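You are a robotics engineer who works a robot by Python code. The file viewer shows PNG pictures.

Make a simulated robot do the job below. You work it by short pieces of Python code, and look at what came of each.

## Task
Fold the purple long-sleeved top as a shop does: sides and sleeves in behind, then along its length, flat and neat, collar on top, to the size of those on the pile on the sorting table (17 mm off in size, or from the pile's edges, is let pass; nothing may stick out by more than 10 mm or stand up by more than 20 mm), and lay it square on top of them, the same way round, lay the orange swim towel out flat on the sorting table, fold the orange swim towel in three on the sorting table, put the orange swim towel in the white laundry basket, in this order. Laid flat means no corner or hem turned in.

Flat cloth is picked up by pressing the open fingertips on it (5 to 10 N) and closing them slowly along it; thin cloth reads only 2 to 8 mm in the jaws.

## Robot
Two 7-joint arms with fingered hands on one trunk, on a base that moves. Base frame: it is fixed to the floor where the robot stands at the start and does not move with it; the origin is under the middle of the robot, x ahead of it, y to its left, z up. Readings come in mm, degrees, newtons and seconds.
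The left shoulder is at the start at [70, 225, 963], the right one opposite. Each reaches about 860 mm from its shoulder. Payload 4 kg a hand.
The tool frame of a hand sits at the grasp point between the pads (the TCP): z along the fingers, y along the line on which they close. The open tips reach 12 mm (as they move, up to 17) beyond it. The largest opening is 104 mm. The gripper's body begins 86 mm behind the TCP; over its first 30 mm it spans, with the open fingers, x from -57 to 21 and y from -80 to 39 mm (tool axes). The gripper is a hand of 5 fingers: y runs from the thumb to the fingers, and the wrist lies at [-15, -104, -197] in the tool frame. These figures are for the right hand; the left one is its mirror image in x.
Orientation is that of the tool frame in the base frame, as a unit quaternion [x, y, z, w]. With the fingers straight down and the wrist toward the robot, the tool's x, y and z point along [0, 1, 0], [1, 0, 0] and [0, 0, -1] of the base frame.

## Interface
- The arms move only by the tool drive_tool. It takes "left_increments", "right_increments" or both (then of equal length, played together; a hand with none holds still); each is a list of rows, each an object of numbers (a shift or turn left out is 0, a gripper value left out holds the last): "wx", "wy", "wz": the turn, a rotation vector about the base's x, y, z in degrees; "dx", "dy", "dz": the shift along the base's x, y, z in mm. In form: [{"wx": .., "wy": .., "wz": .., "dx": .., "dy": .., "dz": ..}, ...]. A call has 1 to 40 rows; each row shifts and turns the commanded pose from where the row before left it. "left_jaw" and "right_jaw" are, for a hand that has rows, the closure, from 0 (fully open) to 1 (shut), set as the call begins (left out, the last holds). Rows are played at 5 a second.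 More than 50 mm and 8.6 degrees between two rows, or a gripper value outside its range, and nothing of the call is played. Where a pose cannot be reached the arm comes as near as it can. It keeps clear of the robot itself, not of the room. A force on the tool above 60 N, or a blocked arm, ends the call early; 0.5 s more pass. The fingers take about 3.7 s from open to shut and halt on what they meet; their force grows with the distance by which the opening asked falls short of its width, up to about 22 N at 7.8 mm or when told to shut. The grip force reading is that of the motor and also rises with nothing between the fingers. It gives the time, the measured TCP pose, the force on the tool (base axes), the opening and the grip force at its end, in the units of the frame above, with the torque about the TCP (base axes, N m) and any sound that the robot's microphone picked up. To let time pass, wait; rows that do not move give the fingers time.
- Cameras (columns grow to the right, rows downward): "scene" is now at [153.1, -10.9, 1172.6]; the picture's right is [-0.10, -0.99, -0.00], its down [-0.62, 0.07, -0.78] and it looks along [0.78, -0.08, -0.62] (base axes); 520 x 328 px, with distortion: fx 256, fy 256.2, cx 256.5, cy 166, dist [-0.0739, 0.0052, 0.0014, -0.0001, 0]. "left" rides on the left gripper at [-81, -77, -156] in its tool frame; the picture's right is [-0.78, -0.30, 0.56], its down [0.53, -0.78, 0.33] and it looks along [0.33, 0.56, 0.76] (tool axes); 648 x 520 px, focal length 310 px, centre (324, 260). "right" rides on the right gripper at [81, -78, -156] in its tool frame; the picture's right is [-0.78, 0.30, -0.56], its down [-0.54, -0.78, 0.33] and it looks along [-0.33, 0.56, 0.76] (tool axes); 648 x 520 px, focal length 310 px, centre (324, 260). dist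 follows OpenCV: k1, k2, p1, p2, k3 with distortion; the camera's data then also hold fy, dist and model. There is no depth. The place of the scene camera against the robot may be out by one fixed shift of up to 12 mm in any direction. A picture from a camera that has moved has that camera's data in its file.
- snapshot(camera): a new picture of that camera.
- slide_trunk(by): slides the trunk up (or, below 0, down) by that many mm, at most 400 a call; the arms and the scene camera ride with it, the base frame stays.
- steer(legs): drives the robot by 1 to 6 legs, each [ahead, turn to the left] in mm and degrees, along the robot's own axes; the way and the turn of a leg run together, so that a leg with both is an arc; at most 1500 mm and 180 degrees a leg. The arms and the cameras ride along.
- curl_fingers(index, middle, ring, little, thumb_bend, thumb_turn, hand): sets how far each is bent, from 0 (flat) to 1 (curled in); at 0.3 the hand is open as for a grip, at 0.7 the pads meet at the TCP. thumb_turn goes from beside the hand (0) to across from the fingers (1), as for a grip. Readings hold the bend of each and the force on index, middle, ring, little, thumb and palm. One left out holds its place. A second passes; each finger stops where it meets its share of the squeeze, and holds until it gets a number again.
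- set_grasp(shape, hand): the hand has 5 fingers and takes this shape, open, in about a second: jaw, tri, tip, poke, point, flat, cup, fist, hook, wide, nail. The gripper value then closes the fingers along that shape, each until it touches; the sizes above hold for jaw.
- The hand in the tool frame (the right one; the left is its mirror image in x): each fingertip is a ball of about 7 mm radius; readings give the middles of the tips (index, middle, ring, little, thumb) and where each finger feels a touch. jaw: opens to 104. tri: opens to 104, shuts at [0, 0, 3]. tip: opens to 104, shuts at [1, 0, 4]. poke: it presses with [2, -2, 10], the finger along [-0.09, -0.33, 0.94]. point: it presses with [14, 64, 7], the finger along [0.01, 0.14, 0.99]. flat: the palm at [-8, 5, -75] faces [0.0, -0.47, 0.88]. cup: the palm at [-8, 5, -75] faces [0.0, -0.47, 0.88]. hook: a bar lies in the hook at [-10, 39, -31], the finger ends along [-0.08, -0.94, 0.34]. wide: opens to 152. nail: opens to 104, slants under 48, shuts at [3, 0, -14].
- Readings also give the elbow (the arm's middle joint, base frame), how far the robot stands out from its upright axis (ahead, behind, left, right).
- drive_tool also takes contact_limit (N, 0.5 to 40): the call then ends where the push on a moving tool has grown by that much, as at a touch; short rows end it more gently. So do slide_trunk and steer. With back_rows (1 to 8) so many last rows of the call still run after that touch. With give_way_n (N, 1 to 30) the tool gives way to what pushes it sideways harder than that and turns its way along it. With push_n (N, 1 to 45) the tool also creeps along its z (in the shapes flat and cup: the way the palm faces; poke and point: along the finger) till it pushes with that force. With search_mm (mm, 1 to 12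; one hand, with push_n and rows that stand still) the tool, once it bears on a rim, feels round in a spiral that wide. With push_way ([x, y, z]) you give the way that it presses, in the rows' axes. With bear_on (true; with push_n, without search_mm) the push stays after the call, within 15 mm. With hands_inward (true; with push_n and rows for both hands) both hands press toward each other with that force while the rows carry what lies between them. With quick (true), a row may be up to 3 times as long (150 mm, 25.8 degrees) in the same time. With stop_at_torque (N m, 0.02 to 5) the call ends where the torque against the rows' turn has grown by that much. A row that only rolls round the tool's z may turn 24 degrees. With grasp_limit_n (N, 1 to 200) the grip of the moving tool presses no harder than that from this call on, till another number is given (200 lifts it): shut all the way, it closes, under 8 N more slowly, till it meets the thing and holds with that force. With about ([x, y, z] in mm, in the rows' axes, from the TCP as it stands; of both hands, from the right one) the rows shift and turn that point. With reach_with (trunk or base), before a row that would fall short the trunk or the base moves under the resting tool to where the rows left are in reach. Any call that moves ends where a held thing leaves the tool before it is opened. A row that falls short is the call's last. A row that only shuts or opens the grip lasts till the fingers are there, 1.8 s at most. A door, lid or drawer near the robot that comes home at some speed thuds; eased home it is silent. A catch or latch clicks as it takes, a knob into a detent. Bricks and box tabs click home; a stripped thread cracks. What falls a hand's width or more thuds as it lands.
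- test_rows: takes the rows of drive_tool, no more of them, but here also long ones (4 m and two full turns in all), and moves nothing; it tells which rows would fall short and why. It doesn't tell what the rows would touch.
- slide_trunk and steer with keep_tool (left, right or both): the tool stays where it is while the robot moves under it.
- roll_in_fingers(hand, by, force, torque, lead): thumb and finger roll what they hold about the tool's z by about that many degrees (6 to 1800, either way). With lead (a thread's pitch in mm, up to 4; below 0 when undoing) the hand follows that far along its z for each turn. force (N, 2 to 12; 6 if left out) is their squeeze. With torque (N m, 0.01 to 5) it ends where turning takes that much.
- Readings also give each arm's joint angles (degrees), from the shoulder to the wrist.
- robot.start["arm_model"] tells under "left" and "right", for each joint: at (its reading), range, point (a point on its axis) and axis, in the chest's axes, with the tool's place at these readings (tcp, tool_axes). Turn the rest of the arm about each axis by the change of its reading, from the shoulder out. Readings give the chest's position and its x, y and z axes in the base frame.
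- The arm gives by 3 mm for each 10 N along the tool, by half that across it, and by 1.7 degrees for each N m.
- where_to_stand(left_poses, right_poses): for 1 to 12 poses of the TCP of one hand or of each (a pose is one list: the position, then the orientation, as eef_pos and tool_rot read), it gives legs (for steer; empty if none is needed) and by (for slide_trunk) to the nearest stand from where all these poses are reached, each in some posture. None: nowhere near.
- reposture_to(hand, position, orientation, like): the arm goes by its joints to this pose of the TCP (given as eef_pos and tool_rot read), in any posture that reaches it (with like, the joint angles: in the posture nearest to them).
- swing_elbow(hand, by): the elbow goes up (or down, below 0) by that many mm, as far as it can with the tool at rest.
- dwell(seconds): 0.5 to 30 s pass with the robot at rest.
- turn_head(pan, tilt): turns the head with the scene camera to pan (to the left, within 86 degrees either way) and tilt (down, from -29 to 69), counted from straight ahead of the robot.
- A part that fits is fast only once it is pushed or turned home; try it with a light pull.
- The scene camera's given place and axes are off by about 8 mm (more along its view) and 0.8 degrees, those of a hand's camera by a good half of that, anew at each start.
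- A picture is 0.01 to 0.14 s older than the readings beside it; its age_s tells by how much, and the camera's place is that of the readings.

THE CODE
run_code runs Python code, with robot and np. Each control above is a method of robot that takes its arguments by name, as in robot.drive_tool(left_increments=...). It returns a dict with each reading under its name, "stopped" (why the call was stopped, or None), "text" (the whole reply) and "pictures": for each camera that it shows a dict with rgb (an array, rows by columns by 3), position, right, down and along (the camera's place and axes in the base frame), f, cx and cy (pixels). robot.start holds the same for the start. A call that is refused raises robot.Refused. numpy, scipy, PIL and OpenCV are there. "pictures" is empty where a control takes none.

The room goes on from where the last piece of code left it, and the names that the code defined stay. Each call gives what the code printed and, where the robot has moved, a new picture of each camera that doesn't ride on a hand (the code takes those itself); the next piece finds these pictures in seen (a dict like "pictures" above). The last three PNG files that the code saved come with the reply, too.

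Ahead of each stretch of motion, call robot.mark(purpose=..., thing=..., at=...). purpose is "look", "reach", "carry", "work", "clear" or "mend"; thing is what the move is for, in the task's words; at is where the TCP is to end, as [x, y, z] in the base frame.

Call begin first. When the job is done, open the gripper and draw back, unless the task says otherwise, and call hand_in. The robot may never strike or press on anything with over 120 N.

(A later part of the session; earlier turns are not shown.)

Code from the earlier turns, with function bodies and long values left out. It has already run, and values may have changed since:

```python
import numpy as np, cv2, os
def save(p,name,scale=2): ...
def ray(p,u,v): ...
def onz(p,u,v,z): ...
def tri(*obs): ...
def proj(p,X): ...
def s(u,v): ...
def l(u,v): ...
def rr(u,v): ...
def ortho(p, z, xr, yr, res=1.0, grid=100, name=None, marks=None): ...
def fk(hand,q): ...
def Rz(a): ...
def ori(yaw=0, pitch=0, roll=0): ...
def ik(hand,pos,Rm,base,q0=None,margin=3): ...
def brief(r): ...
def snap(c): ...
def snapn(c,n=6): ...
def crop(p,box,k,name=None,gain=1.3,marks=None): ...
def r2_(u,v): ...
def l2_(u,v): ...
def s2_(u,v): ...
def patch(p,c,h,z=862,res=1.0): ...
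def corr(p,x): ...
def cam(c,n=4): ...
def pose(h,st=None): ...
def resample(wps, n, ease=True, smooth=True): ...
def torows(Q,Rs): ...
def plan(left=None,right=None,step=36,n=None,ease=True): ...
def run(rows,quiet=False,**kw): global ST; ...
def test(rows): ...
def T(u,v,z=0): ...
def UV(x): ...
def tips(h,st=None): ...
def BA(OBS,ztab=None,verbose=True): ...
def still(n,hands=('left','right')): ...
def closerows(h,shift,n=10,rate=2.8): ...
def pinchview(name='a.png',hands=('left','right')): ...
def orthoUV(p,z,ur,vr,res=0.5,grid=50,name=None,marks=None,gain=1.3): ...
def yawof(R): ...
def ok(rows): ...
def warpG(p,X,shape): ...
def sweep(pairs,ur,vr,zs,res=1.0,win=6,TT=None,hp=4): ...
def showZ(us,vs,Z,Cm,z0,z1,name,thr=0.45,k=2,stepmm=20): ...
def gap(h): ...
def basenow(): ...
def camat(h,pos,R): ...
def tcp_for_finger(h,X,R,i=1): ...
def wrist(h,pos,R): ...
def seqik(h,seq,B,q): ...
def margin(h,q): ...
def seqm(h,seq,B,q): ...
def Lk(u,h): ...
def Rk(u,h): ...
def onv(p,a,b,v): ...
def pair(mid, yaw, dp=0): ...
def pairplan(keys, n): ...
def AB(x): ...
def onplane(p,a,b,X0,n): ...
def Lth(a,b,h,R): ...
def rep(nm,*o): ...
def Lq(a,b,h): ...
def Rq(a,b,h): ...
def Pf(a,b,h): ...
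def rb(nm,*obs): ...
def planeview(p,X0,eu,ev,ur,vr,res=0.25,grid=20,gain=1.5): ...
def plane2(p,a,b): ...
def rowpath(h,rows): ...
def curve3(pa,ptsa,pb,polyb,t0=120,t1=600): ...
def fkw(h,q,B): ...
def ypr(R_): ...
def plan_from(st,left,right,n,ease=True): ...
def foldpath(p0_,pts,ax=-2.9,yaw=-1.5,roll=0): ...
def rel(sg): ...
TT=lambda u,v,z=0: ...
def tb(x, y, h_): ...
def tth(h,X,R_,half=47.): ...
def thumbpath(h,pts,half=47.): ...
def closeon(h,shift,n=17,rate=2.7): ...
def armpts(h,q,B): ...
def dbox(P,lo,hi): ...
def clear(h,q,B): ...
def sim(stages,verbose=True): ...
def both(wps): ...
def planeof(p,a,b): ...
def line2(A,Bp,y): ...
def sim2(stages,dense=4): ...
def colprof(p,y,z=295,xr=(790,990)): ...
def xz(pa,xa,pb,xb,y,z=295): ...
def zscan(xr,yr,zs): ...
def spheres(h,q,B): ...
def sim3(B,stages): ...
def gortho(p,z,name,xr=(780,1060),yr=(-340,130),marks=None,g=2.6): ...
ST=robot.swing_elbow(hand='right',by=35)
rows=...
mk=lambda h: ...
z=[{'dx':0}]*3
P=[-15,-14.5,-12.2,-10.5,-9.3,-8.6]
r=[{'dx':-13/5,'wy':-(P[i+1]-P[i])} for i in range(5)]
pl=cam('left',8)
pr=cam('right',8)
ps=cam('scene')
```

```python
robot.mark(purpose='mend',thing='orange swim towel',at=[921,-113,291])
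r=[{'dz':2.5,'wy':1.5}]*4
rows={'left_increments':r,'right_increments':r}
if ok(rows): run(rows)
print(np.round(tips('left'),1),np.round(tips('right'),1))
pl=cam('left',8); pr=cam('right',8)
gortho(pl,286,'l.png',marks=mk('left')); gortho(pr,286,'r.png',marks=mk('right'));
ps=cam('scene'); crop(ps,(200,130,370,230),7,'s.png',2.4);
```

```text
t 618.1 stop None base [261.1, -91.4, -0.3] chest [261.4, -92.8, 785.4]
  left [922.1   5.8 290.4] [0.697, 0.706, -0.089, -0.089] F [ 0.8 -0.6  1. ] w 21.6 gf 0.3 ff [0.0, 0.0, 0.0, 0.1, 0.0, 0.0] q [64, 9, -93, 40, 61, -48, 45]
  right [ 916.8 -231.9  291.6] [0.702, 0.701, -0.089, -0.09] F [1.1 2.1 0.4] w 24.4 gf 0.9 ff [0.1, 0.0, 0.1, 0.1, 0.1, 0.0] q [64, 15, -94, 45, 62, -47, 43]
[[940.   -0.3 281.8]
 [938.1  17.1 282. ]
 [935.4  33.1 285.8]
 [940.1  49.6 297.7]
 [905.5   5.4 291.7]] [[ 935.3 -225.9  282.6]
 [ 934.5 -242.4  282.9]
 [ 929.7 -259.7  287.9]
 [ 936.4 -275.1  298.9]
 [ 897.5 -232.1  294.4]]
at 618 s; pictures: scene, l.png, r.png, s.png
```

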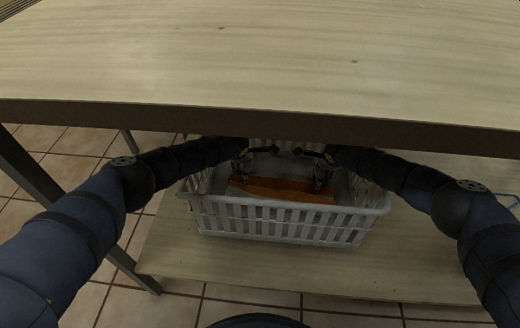

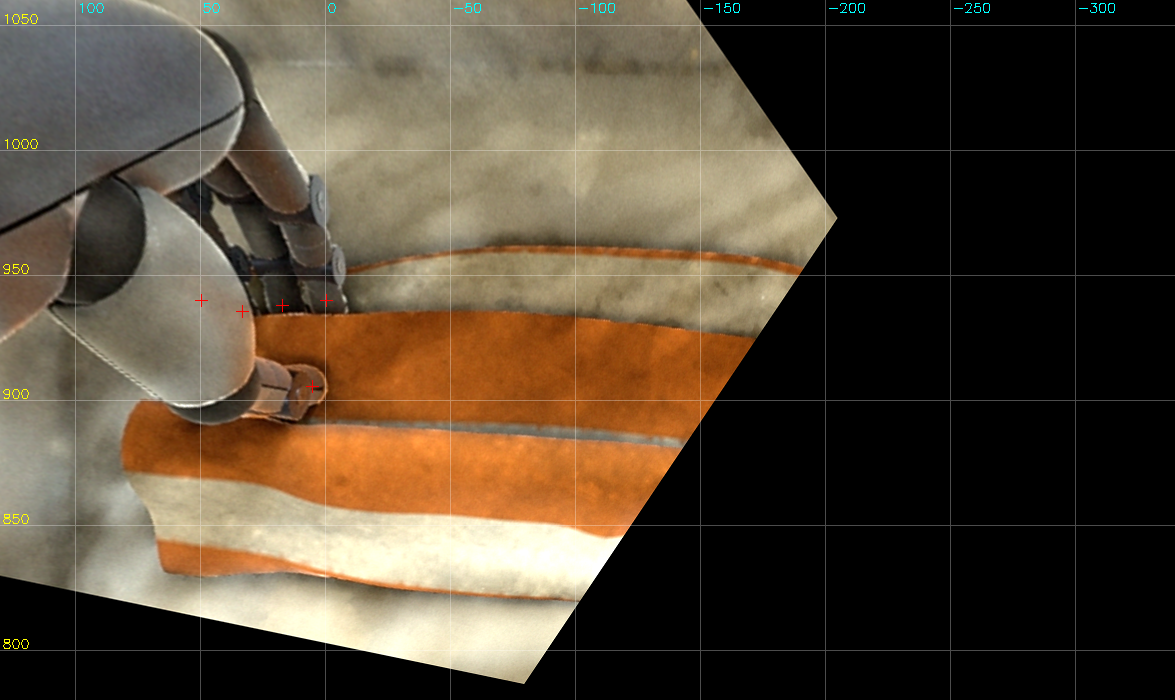

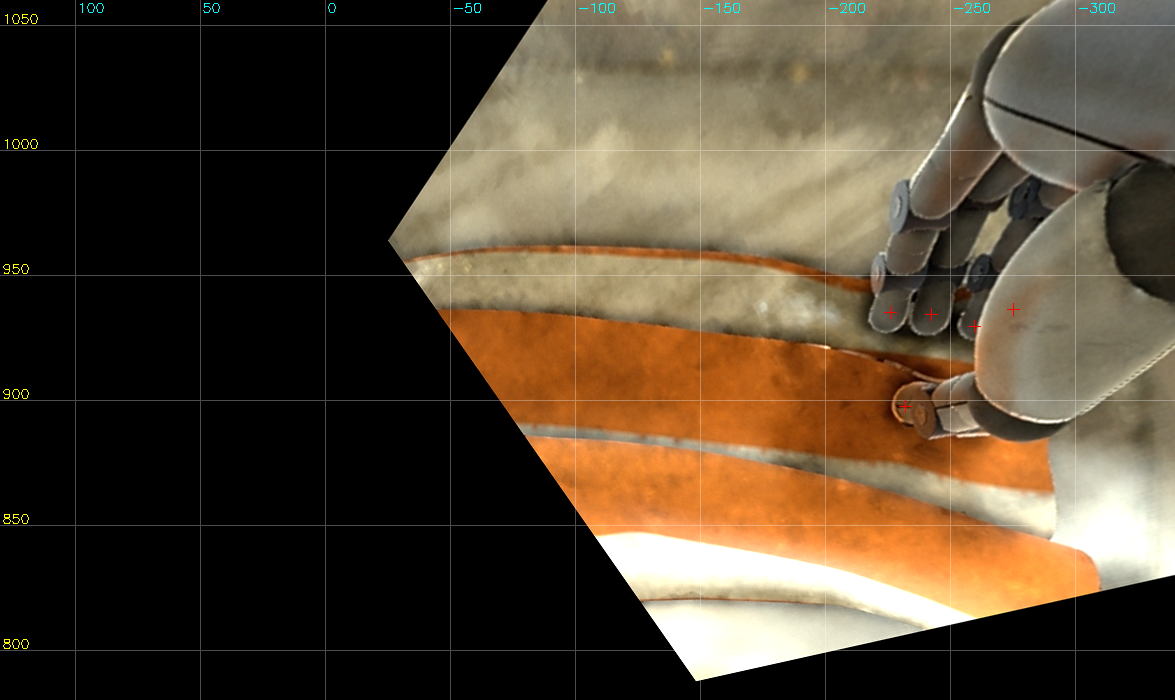

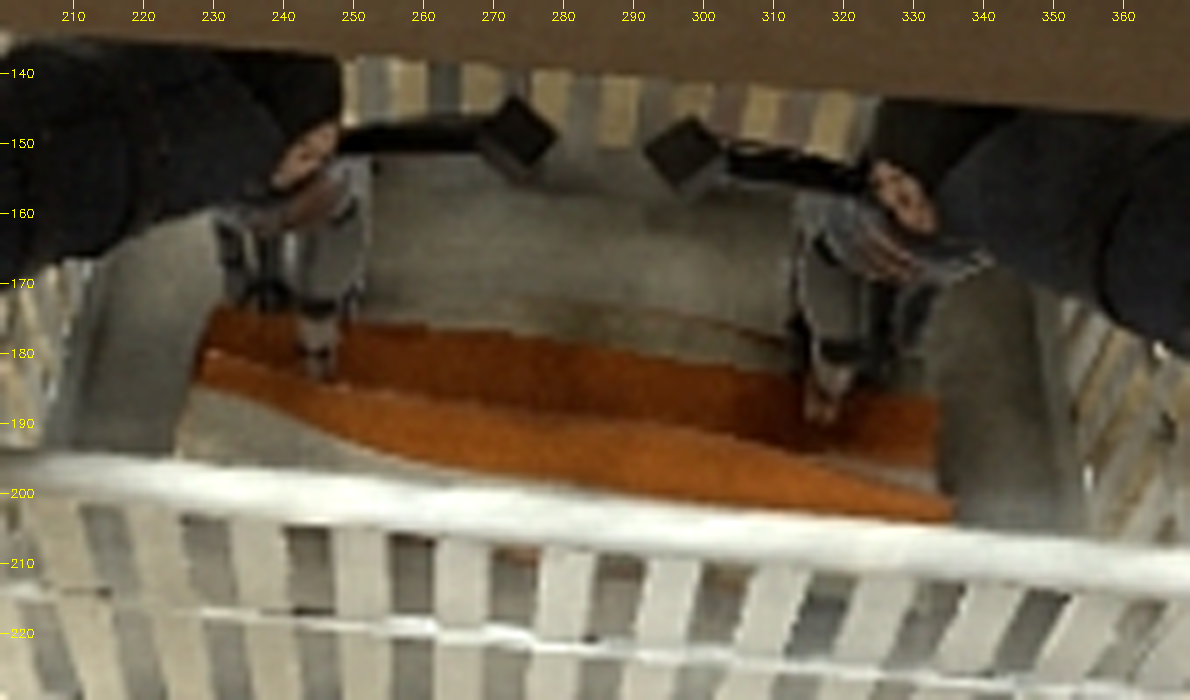

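```python
robot.mark(purpose='mend',thing='orange swim towel',at=[896,-113,290])
S_=np.linspace(40,87,9); P=-np.degrees(np.arcsin(10.2/S_)); P[0]=-14.6
rl=[{'dx':-23/8,'wy':-(P[i+1]-P[i]),'dz':-0.5/8} for i in range(8)]
rr=[{'dx':-21/8,'wy':-(P[i+1]-P[i]),'dz':-1.8/8} for i in range(8)]
rows={'left_increments':rl,'right_increments':rr}
if ok(rows): run(rows,left_jaw=0.3,right_jaw=0.3)
B=basenow(); print([clear(h,ST[h+'_joint angles'],B) for h in ('left','right')])
print(np.round(tips('left'),1),np.round(tips('right'),1))
pl=cam('left',8); pr=cam('right',8)
gortho(pl,286,'l.png',xr=(740,1020),marks=mk('left')); gortho(pr,286,'r.png',xr=(740,1020),marks=mk('right'));
ps=cam('scene'); crop(ps,(200,130,370,230),7,'s.png',2.4);
```

```text
t 620.2 stop None base [261.1, -91.4, -0.3] chest [261.4, -92.9, 785.4]
  left [899.3   5.8 289.3] [0.701, 0.711, -0.04, -0.044] F [ 1.9 -2.  -0.1] w 50.4 gf 2.2 ff [0.1, 0.0, 0.0, 0.1, 0.0, 0.0] q [63, 17, -97, 59, 43, -48, 66]
  right [ 896.  -231.5  289.8] [0.706, 0.706, -0.043, -0.04] F [2.6 1.7 1.6] w 62.4 gf 1.2 ff [0.1, 0.1, 0.0, 0.0, 0.0, 0.0] q [63, 22, -96, 62, 44, -46, 63]
['tab 87(up) bas 19(fore)', 'tab 89(up) bas 17(fore)']
[[931.8   0.2 281.1]
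 [934.9  17.  281.4]
 [929.8  33.4 284.9]
 [933.1  49.4 297. ]
 [870.9   4.6 291.1]] [[ 933.3 -225.6  281.9]
 [ 935.3 -242.6  279.8]
 [ 932.5 -260.   284.3]
 [ 934.9 -273.4  297.8]
 [ 861.  -230.3  290.7]]
at 620 s; pictures: scene, l.png, r.png, s.png
```

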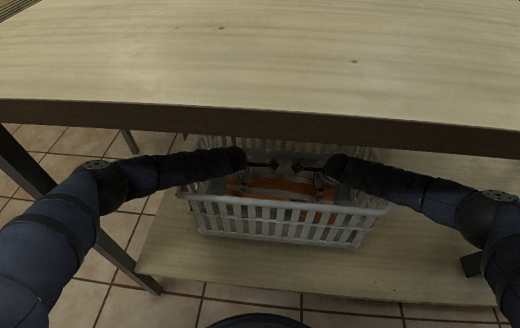

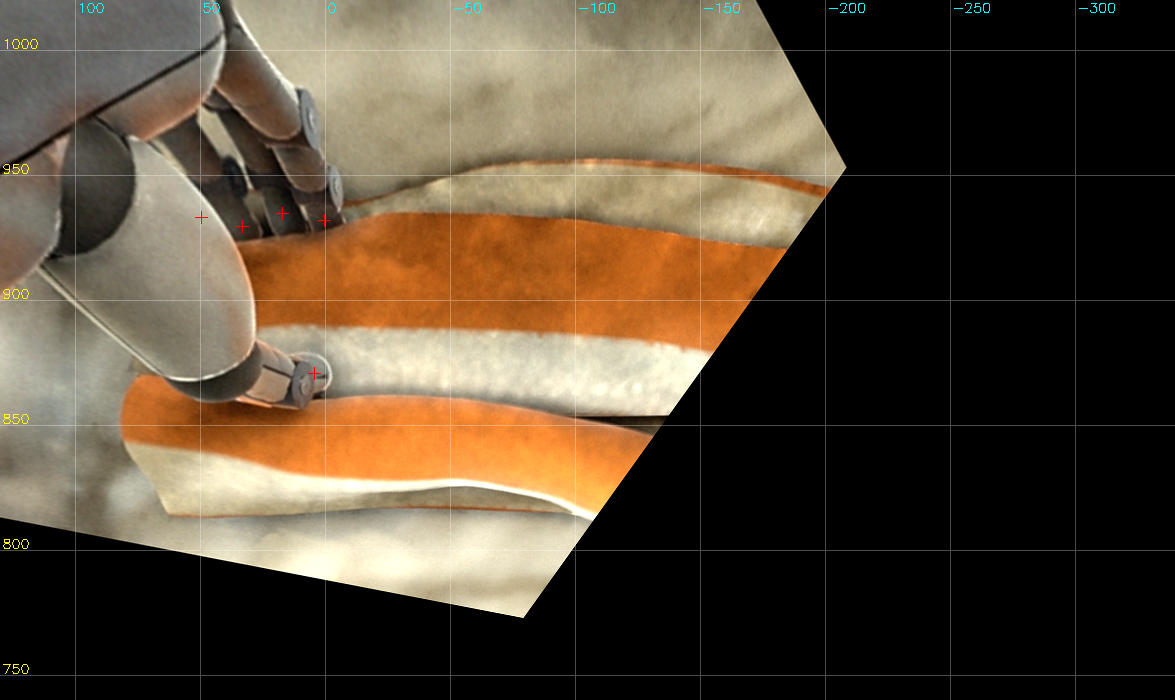

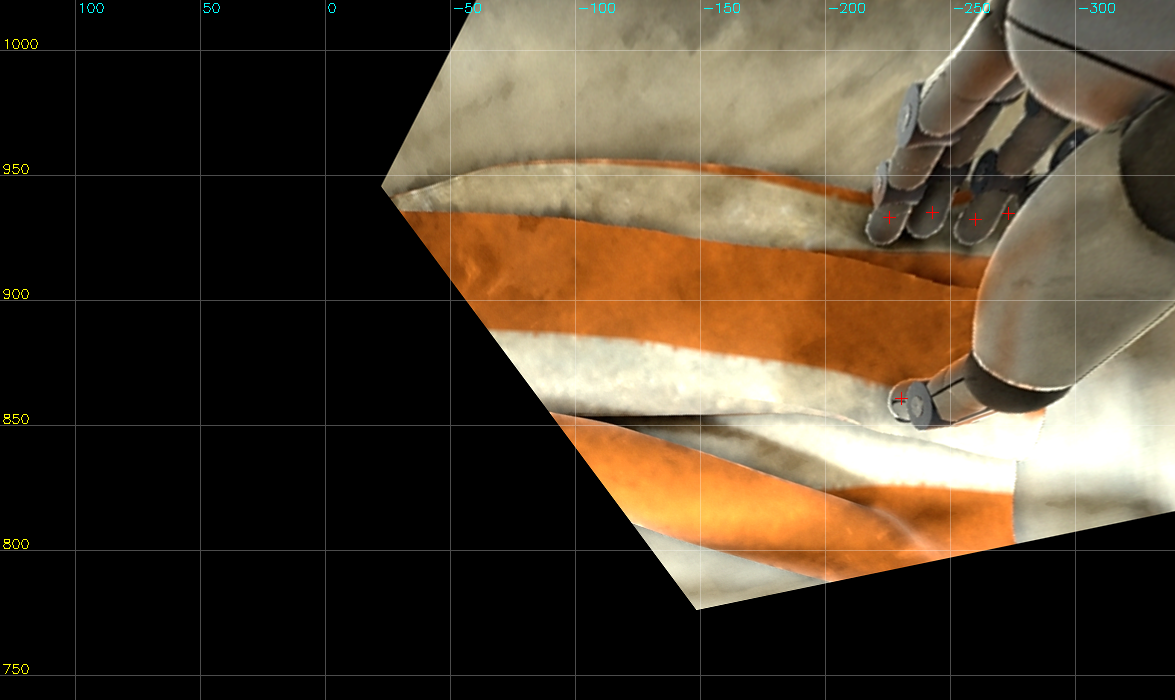

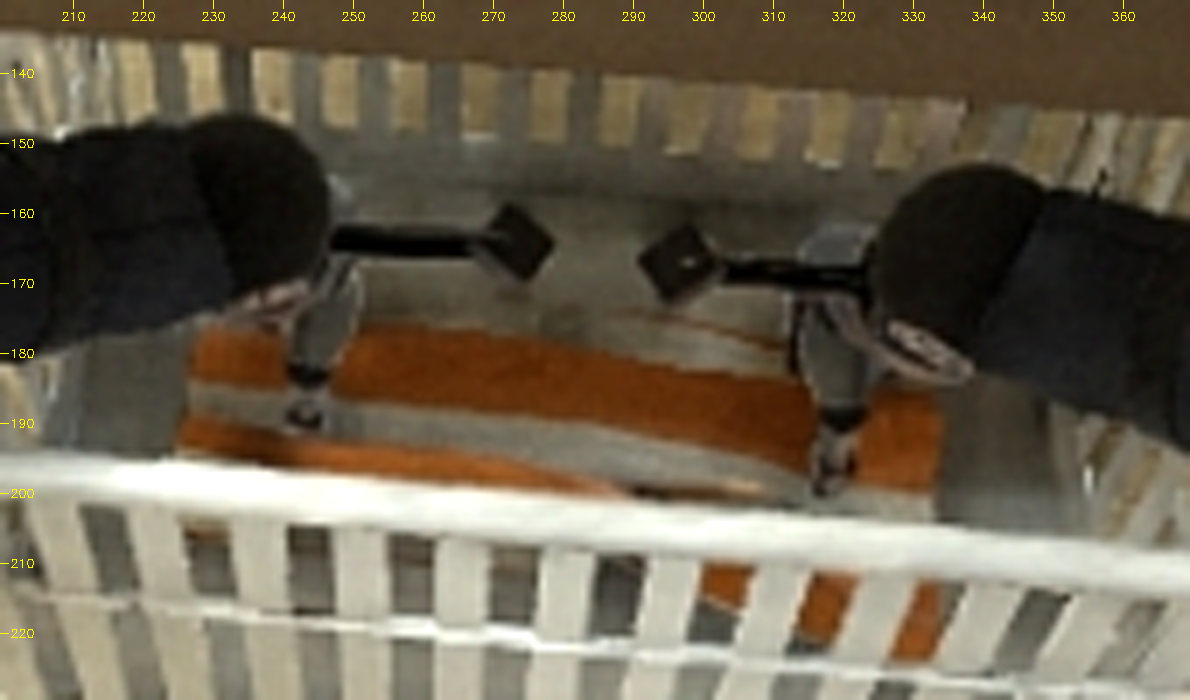

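```python
robot.mark(purpose='mend',thing='orange swim towel',at=[879,6,294])
rows={'left_increments':[{'dx':-20/6,'wy':2.2/6,'dz':4.5/6}]*6}
if ok(rows): run(rows,left_jaw=0.0)
B=basenow(); print([clear(h,ST[h+'_joint angles'],B) for h in ('left','right')])
print(np.round(tips('left'),1),np.round(tips('right'),1))
pl=cam('left',8); pr=cam('right',8)
gortho(pl,286,'l.png',xr=(740,1020),marks=mk('left'),g=2.0); gortho(pr,286,'r.png',xr=(740,1020),marks=mk('right'),g=2.0);
ps=cam('scene'); crop(ps,(200,130,370,240),7,'s.png',2.4);
```

```text
t 622.2 stop None base [261.1, -91.4, -0.3] chest [261.4, -92.9, 785.3]
  left [879.4   5.6 294.2] [0.7, 0.71, -0.052, -0.055] F [-0.2 -1.6 -0.7] w 96.2 gf 0.1 ff [0.1, 0.0, 0.0, 0.0, 0.0, 0.0] q [64, 20, -99, 65, 44, -50, 68]
  right [ 896.2 -231.7  289.9] [0.706, 0.705, -0.043, -0.04] F [2.7 1.7 1.4] w 60.6 gf 0.3 ff [0.0, 0.1, 0.0, 0.1, 0.0, 0.0] q [63, 22, -96, 62, 44, -46, 63]
['tab 84(up) bas 20(fore)', 'tab 89(up) bas 17(fore)']
[[937.6  -0.1 282.8]
 [937.7  16.8 281.7]
 [938.8  33.5 285. ]
 [938.7  49.5 304.6]
 [821.1   4.8 301.9]] [[ 932.6 -224.9  282. ]
 [ 934.1 -242.5  282.1]
 [ 929.1 -259.9  285.3]
 [ 932.6 -274.1  297.7]
 [ 859.8 -231.8  291.3]]
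at 624 s; pictures: scene, l.png, r.png, s.png
```

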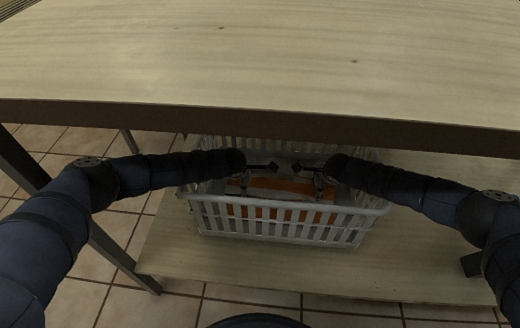

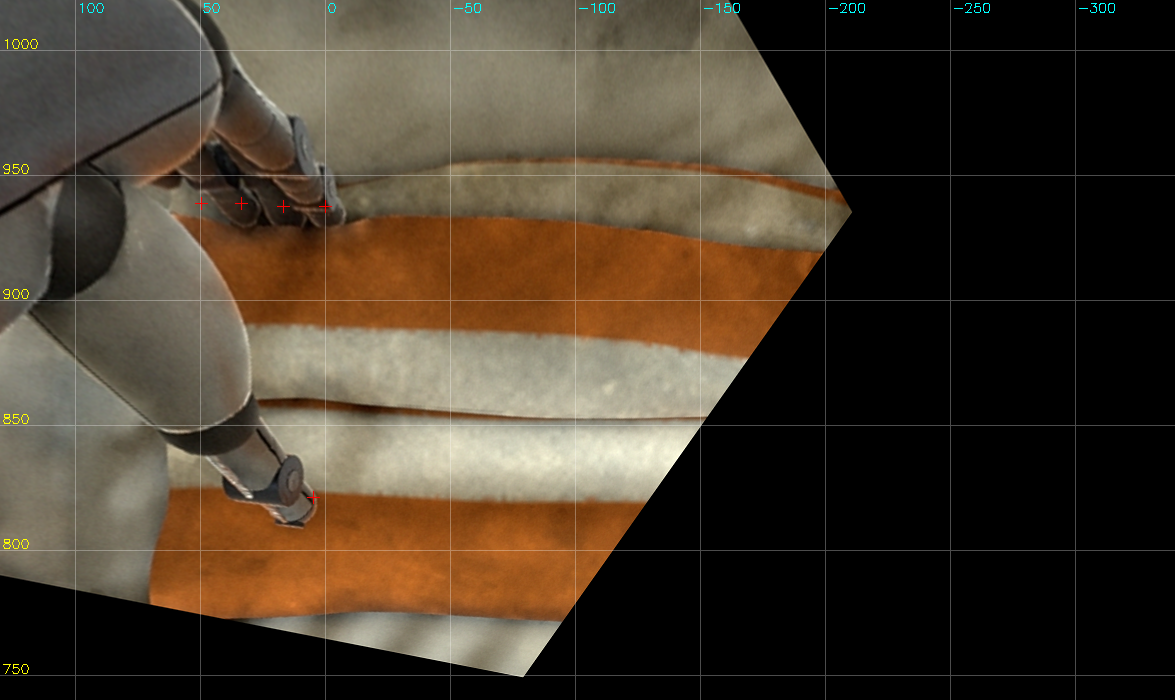

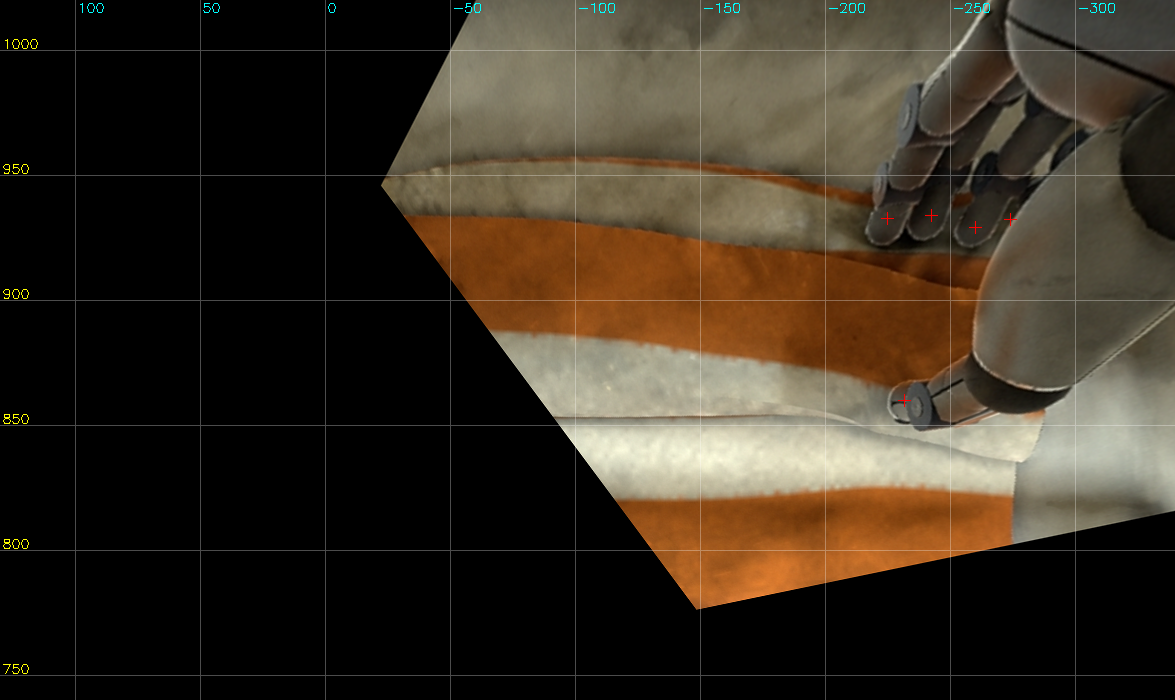

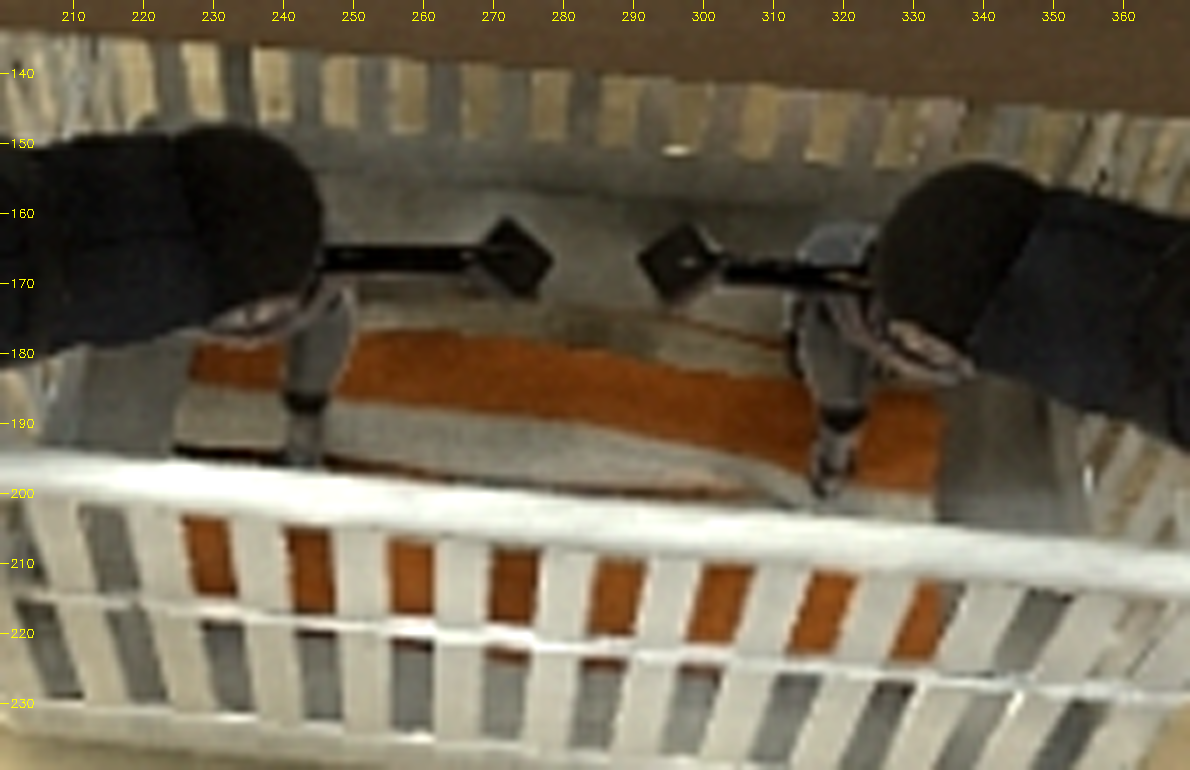

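```python
def tcp_for(xf,zf,yt,pit):
    p_=np.radians(pit); # fingertip at tool (y=yt,z=4.3)
    return xf-(yt*np.cos(p_)+4.3*np.sin(p_)), zf-(yt*np.sin(p_)-4.3*np.cos(p_))
def sweeprows(h,xf,zf,yt,pit):
    p_,R_=pose(h); cur=np.array([p_[0],p_[2],ypr_exact(R_)]); out=[]
    for a,b,c,d in zip(xf,zf,yt,pit):
        n=np.array([*tcp_for(a,b,c,d),d]); e=n-cur; cur=n
        out.append({'dx':float(e[0]),'dz':float(e[1]),'wy':float(-e[2])})
    return out
def ypr_exact(R): return float(np.degrees(np.arctan2(R[0,2],-R[2,2])))
N=15; t=np.arange(1,N+1)*0.2
ytL=np.maximum(59-14*t,17.5); ytR=np.maximum(40-14*t,17.5)
zf=np.minimum(282+3.5*np.arange(1,N+1),289)
pitL=np.interp(t,[0,3],[-8.7,-25]); pitR=np.interp(t,[0,1.4,3],[-6.8,-21,-25])
xfL=np.interp(t,[0,0.4,3],[937.5,936,892]); xfR=np.interp(t,[0,0.4,3],[933,932,885])
rows={'left_increments':sweeprows('left',xfL,zf,ytL,pitL),'right_increments':sweeprows('right',xfR,zf,ytR,pitR)}
print(np.round(rowpath('left',rows)[-1][0]),np.round(rowpath('right',rows)[-1][0]))
robot.mark(purpose='mend',thing='orange swim towel',at=[875,-113,300])
if ok(rows): run(rows,left_jaw=0.8,right_jaw=0.8)
B=basenow(); print([clear(h,ST[h+'_joint angles'],B) for h in ('left','right')])
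print(np.round(tips('left'),1),np.round(tips('right'),1))
pl=cam('left',8); pr=cam('right',8)
gortho(pl,286,'l.png',xr=(740,1020),marks=mk('left'),g=2.0); gortho(pr,286,'r.png',xr=(740,1020),marks=mk('right'),g=2.0);
ps=cam('scene'); crop(ps,(200,130,370,240),7,'s.png',2.4);
```

```text
[878.   6. 300.] [ 871. -232.  300.]
t 624.9 stop stopped in row 4 (right hand): the held thing left the tool; the commanded pose is now the measured one base [261.1, -91.4, -0.3] chest [261.4, -92.8, 784.3]
  left [884.1   5.9 303.8] [0.698, 0.708, -0.073, -0.077] F [-0.1 -2.4 -0.3] w 28.8 gf 0.2 ff [0.1, 0.0, 0.0, 0.0, 0.1, 0.1] q [65, 18, -97, 62, 51, -52, 62]
  right [ 899.  -232.1  300.1] [0.703, 0.702, -0.084, -0.083] F [0.  1.4 1.3] w 23.0 gf 11.7 ff [0.1, 0.1, 0.0, 0.0, 0.1, 0.1] q [65, 20, -96, 56, 58, -49, 52]
['tab 80(up) bas 37(fore)', 'tab 82(up) bas 37(fore)']
[[902.8   0.1 295.8]
 [905.9  17.2 295.7]
 [907.3  33.5 298.9]
 [908.7  48.8 310.4]
 [861.6   6.2 305.5]] [[ 915.4 -226.4  292.3]
 [ 918.7 -243.1  291.7]
 [ 918.2 -259.8  295.4]
 [ 922.6 -274.5  307.2]
 [ 880.7 -231.7  301.3]]
at 626 s; pictures: scene, l.png, r.png, s.png
```

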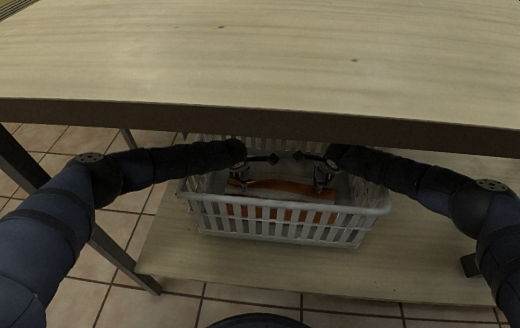

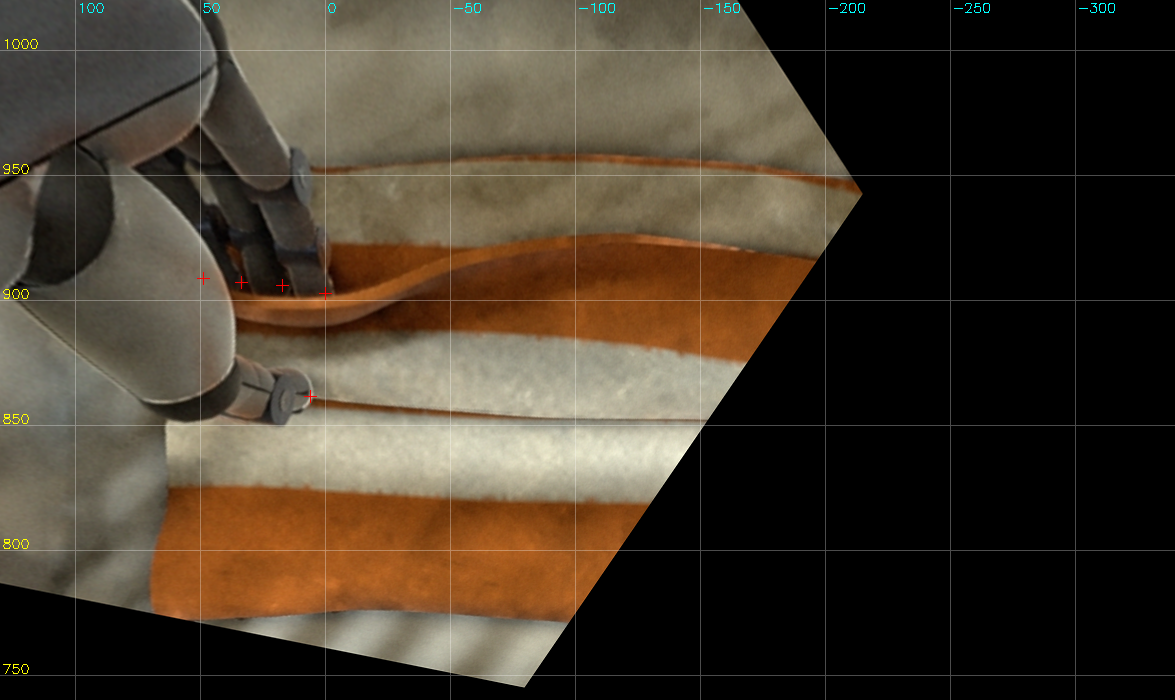

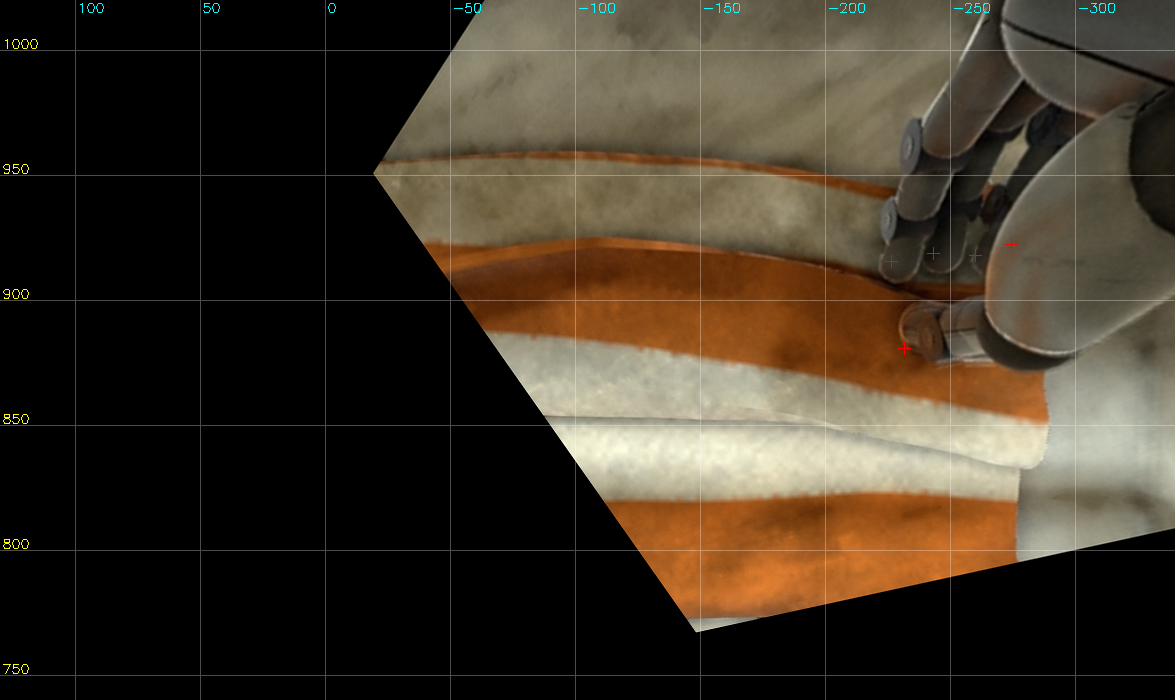

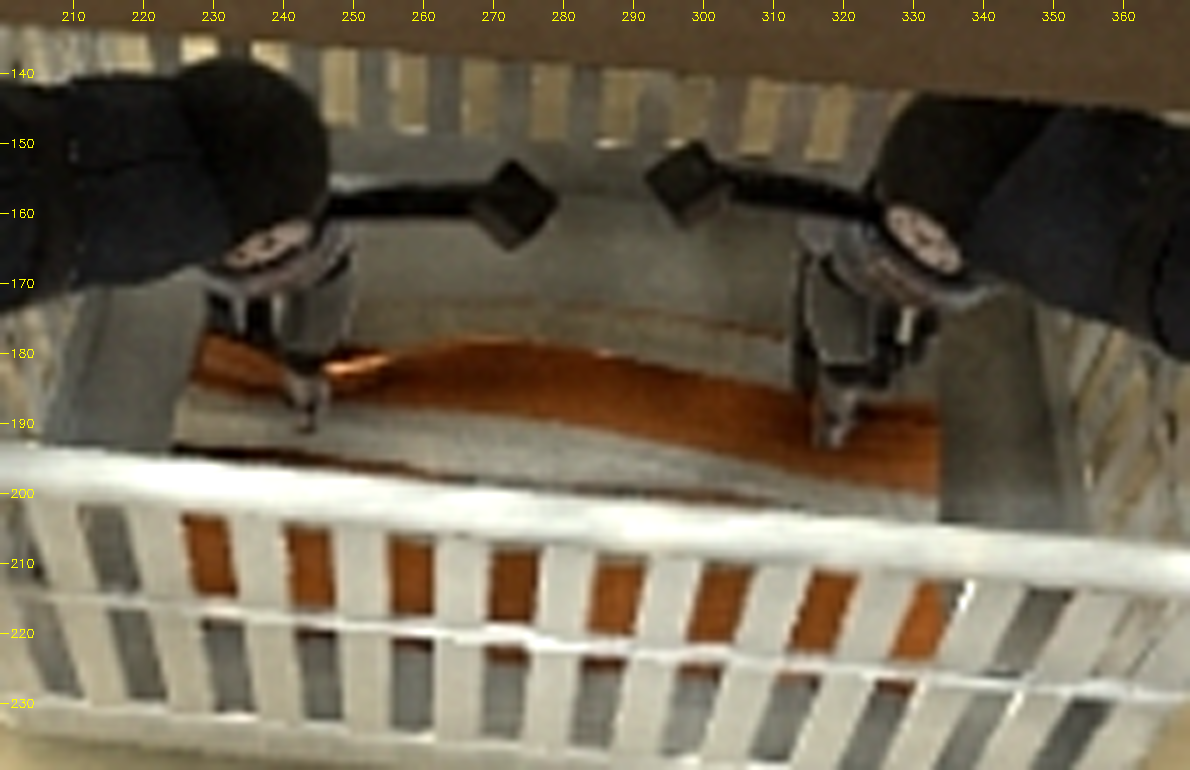

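```python
N=7; k=np.arange(1,N+1)/N
rows={'left_increments':sweeprows('left',np.interp(k,[0,.3,1],[901,897,868]),np.interp(k,[0,.3,1],[296,291,289.5]),[17.5]*N,np.interp(k,[0,1],[-12.2,-26])),
      'right_increments':sweeprows('right',np.interp(k,[0,.15,1],[916,915,868]),np.interp(k,[0,.15,.5,1],[292,287,287,288.5]),[17.5]*N,np.interp(k,[0,1],[-13.5,-26]))}
robot.mark(purpose='mend',thing='orange swim towel',at=[854,-113,300])
if ok(rows): run(rows)
B=basenow(); print([clear(h,ST[h+'_joint angles'],B) for h in ('left','right')])
print(np.round(tips('left'),1),np.round(tips('right'),1))
pl=cam('left',8); pr=cam('right',8)
gortho(pl,286,'l.png',xr=(740,1020),marks=mk('left'),g=2.0); gortho(pr,286,'r.png',xr=(740,1020),marks=mk('right'),g=2.0);
ps=cam('scene'); crop(ps,(200,130,370,240),7,'s.png',2.4);
```

```text
t 627.9 stop None base [261.1, -91.4, -0.3] chest [261.4, -92.9, 784.3]
  left [854.3   5.6 301.3] [0.685, 0.693, -0.155, -0.159] F [ 1.2 -1.5 -1.5] w 19.6 gf 0.0 ff [0.1, 0.0, 0.0, 0.0, 0.0, 0.0] q [65, 16, -94, 55, 66, -60, 48]
  right [ 854.2 -232.3  300.5] [0.69, 0.688, -0.16, -0.157] F [ 3.5 -0.3  1.3] w 20.6 gf 0.0 ff [0.0, 0.0, 0.0, 0.0, 0.1, 0.0] q [65, 20, -94, 57, 68, -59, 44]
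['tab 81(up) bas 43(fore)', 'tab 82(up) bas 41(fore)']
[[867.8   0.  289.6]
 [869.2  17.3 289.9]
 [870.1  32.6 292.8]
 [877.6  47.8 304. ]
 [837.    5.5 307.1]] [[ 867.7 -226.4  289.9]
 [ 868.2 -244.2  289.1]
 [ 869.8 -260.8  292. ]
 [ 878.  -274.6  302.1]
 [ 836.5 -233.3  305.9]]
at 628 s; pictures: scene, l.png, r.png, s.png
```

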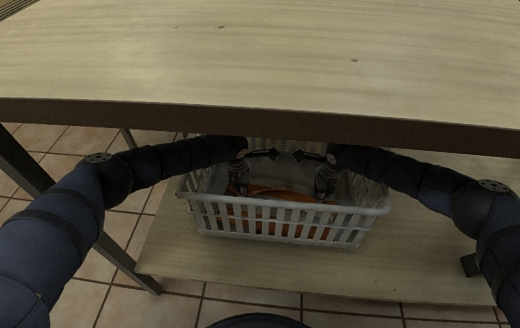

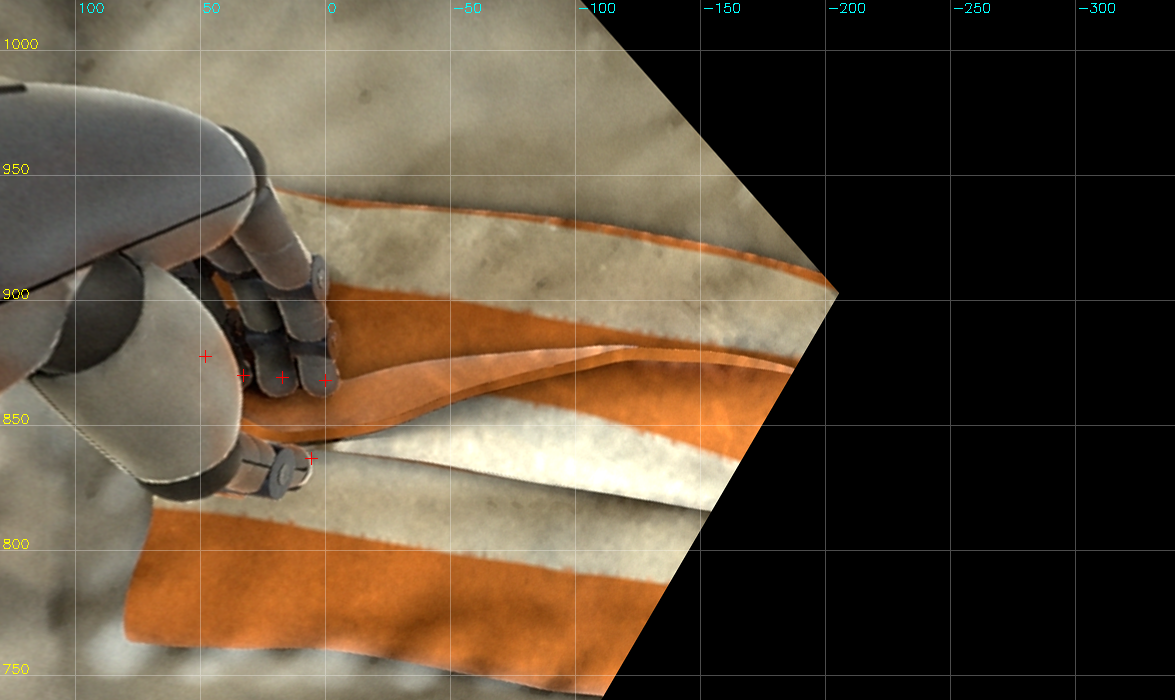

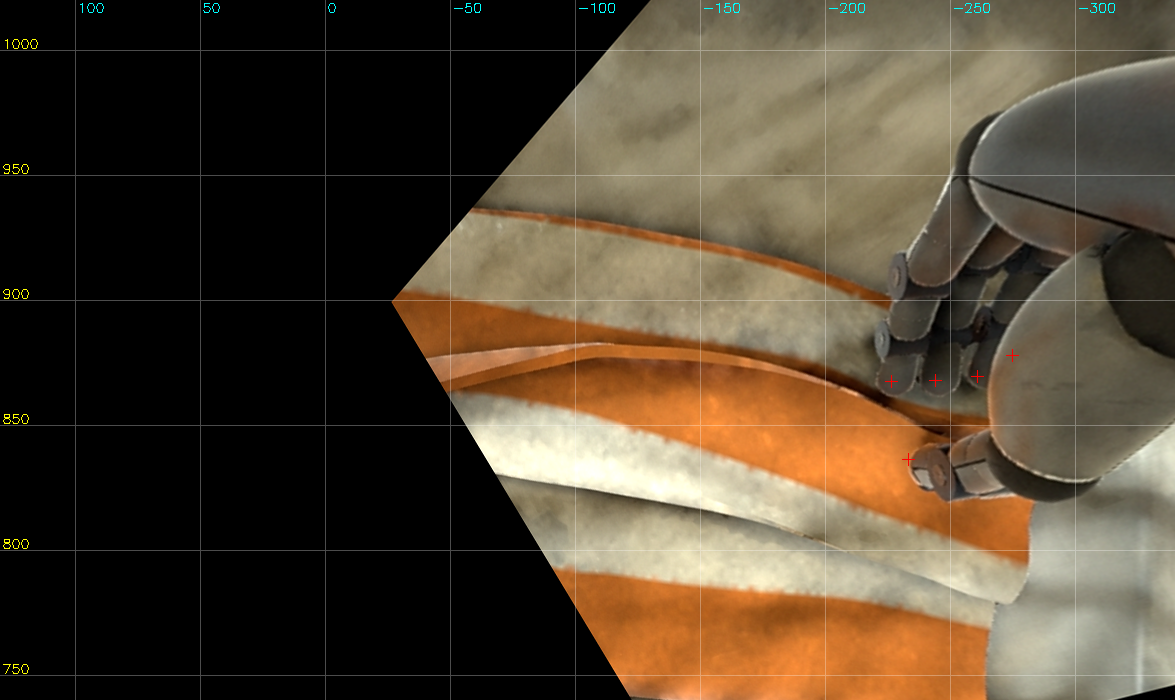

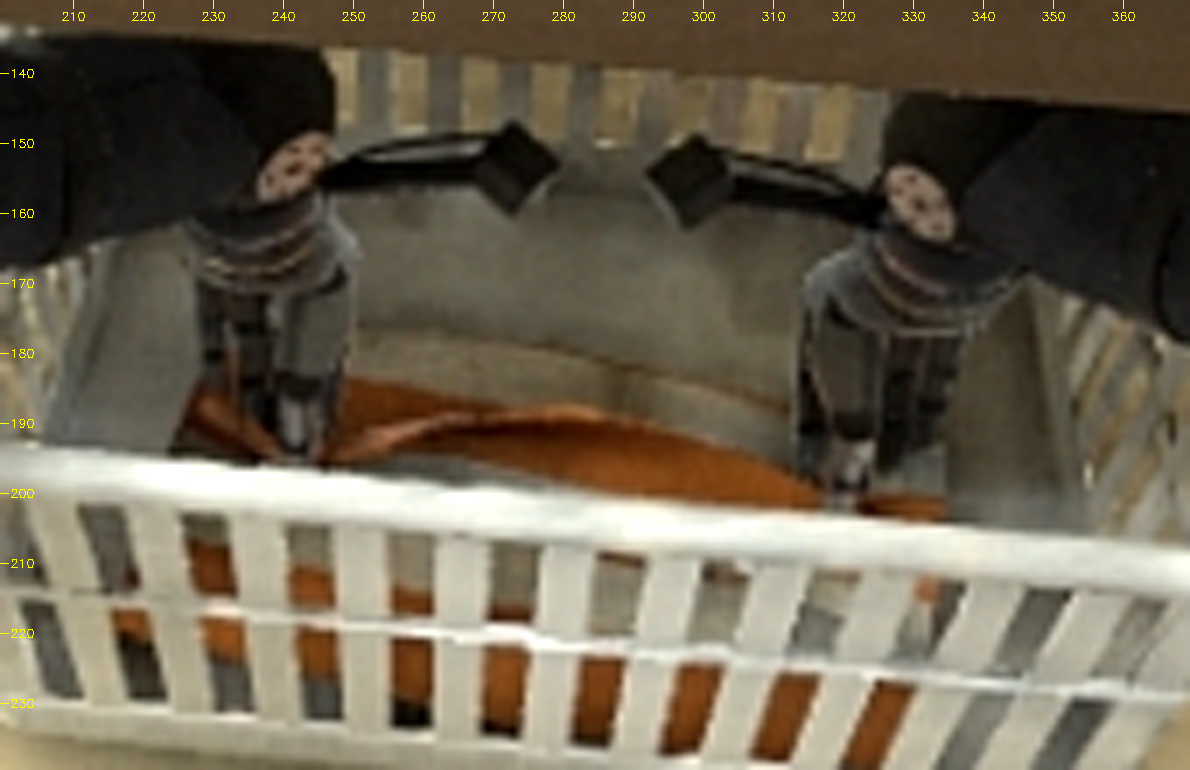

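```python
N=12; k=np.arange(1,N+1)/N; t=np.arange(1,N+1)*0.2
ytR=np.minimum(17.5+14*t,38)
rl=sweeprows('left',np.interp(k,[0,.2,1],[868.5,868.5,920]),np.interp(k,[0,.2,1],[289.7,284,284]),[17.5]*N,np.interp(k,[0,1],[-25.7,-20]))
rr=sweeprows('right',np.interp(k,[0,.2,1],[868,872,968]),np.interp(k,[0,.2,1],[289.5,281,281]),ytR,np.interp(k,[0,1],[-25.9,-14]))
for r_ in rr: r_['dy']=4/N
rows={'left_increments':rl,'right_increments':rr}
robot.mark(purpose='mend',thing='orange swim towel',at=[920,-113,294])
if ok(rows): run(rows,right_jaw=0.4)
B=basenow(); print([clear(h,ST[h+'_joint angles'],B) for h in ('left','right')])
print(np.round(tips('left'),1),np.round(tips('right'),1))
pl=cam('left',8); pr=cam('right',8)
gortho(pl,286,'l.png',xr=(760,1040),marks=mk('left'),g=2.0); gortho(pr,286,'r.png',xr=(760,1040),marks=mk('right'),g=2.0);
ps=cam('scene'); crop(ps,(200,130,370,240),7,'s.png',2.4);
```

```text
t 630.8 stop None base [261.1, -91.4, -0.3] chest [261.1, -92.8, 784.3]
  left [904.5   6.1 294.6] [0.692, 0.7, -0.124, -0.127] F [-0.8 -1.5  0.6] w 19.2 gf 0.0 ff [0.0, 0.0, 0.1, 0.0, 0.1, 0.0] q [64, 9, -92, 39, 66, -54, 40]
  right [ 931.6 -228.   294.6] [0.701, 0.702, -0.087, -0.087] F [0.1 0.9 4.1] w 63.0 gf 0.0 ff [0.0, 0.0, 0.0, 0.0, 0.0, 0.0] q [64, 12, -92, 39, 63, -47, 38]
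['tab 83(up) bas 43(fore)', 'tab 85(up) bas 41(back)']
[[919.    0.5 284.2]
 [920.4  17.8 284.6]
 [920.6  32.9 288.6]
 [927.4  48.3 299.4]
 [885.6   6.1 298.4]] [[ 967.5 -220.8  281.9]
 [ 967.5 -238.8  281.9]
 [ 968.8 -256.2  285.4]
 [ 973.8 -271.1  297. ]
 [ 892.8 -228.1  301. ]]
at 631 s; pictures: scene, l.png, r.png, s.png
```

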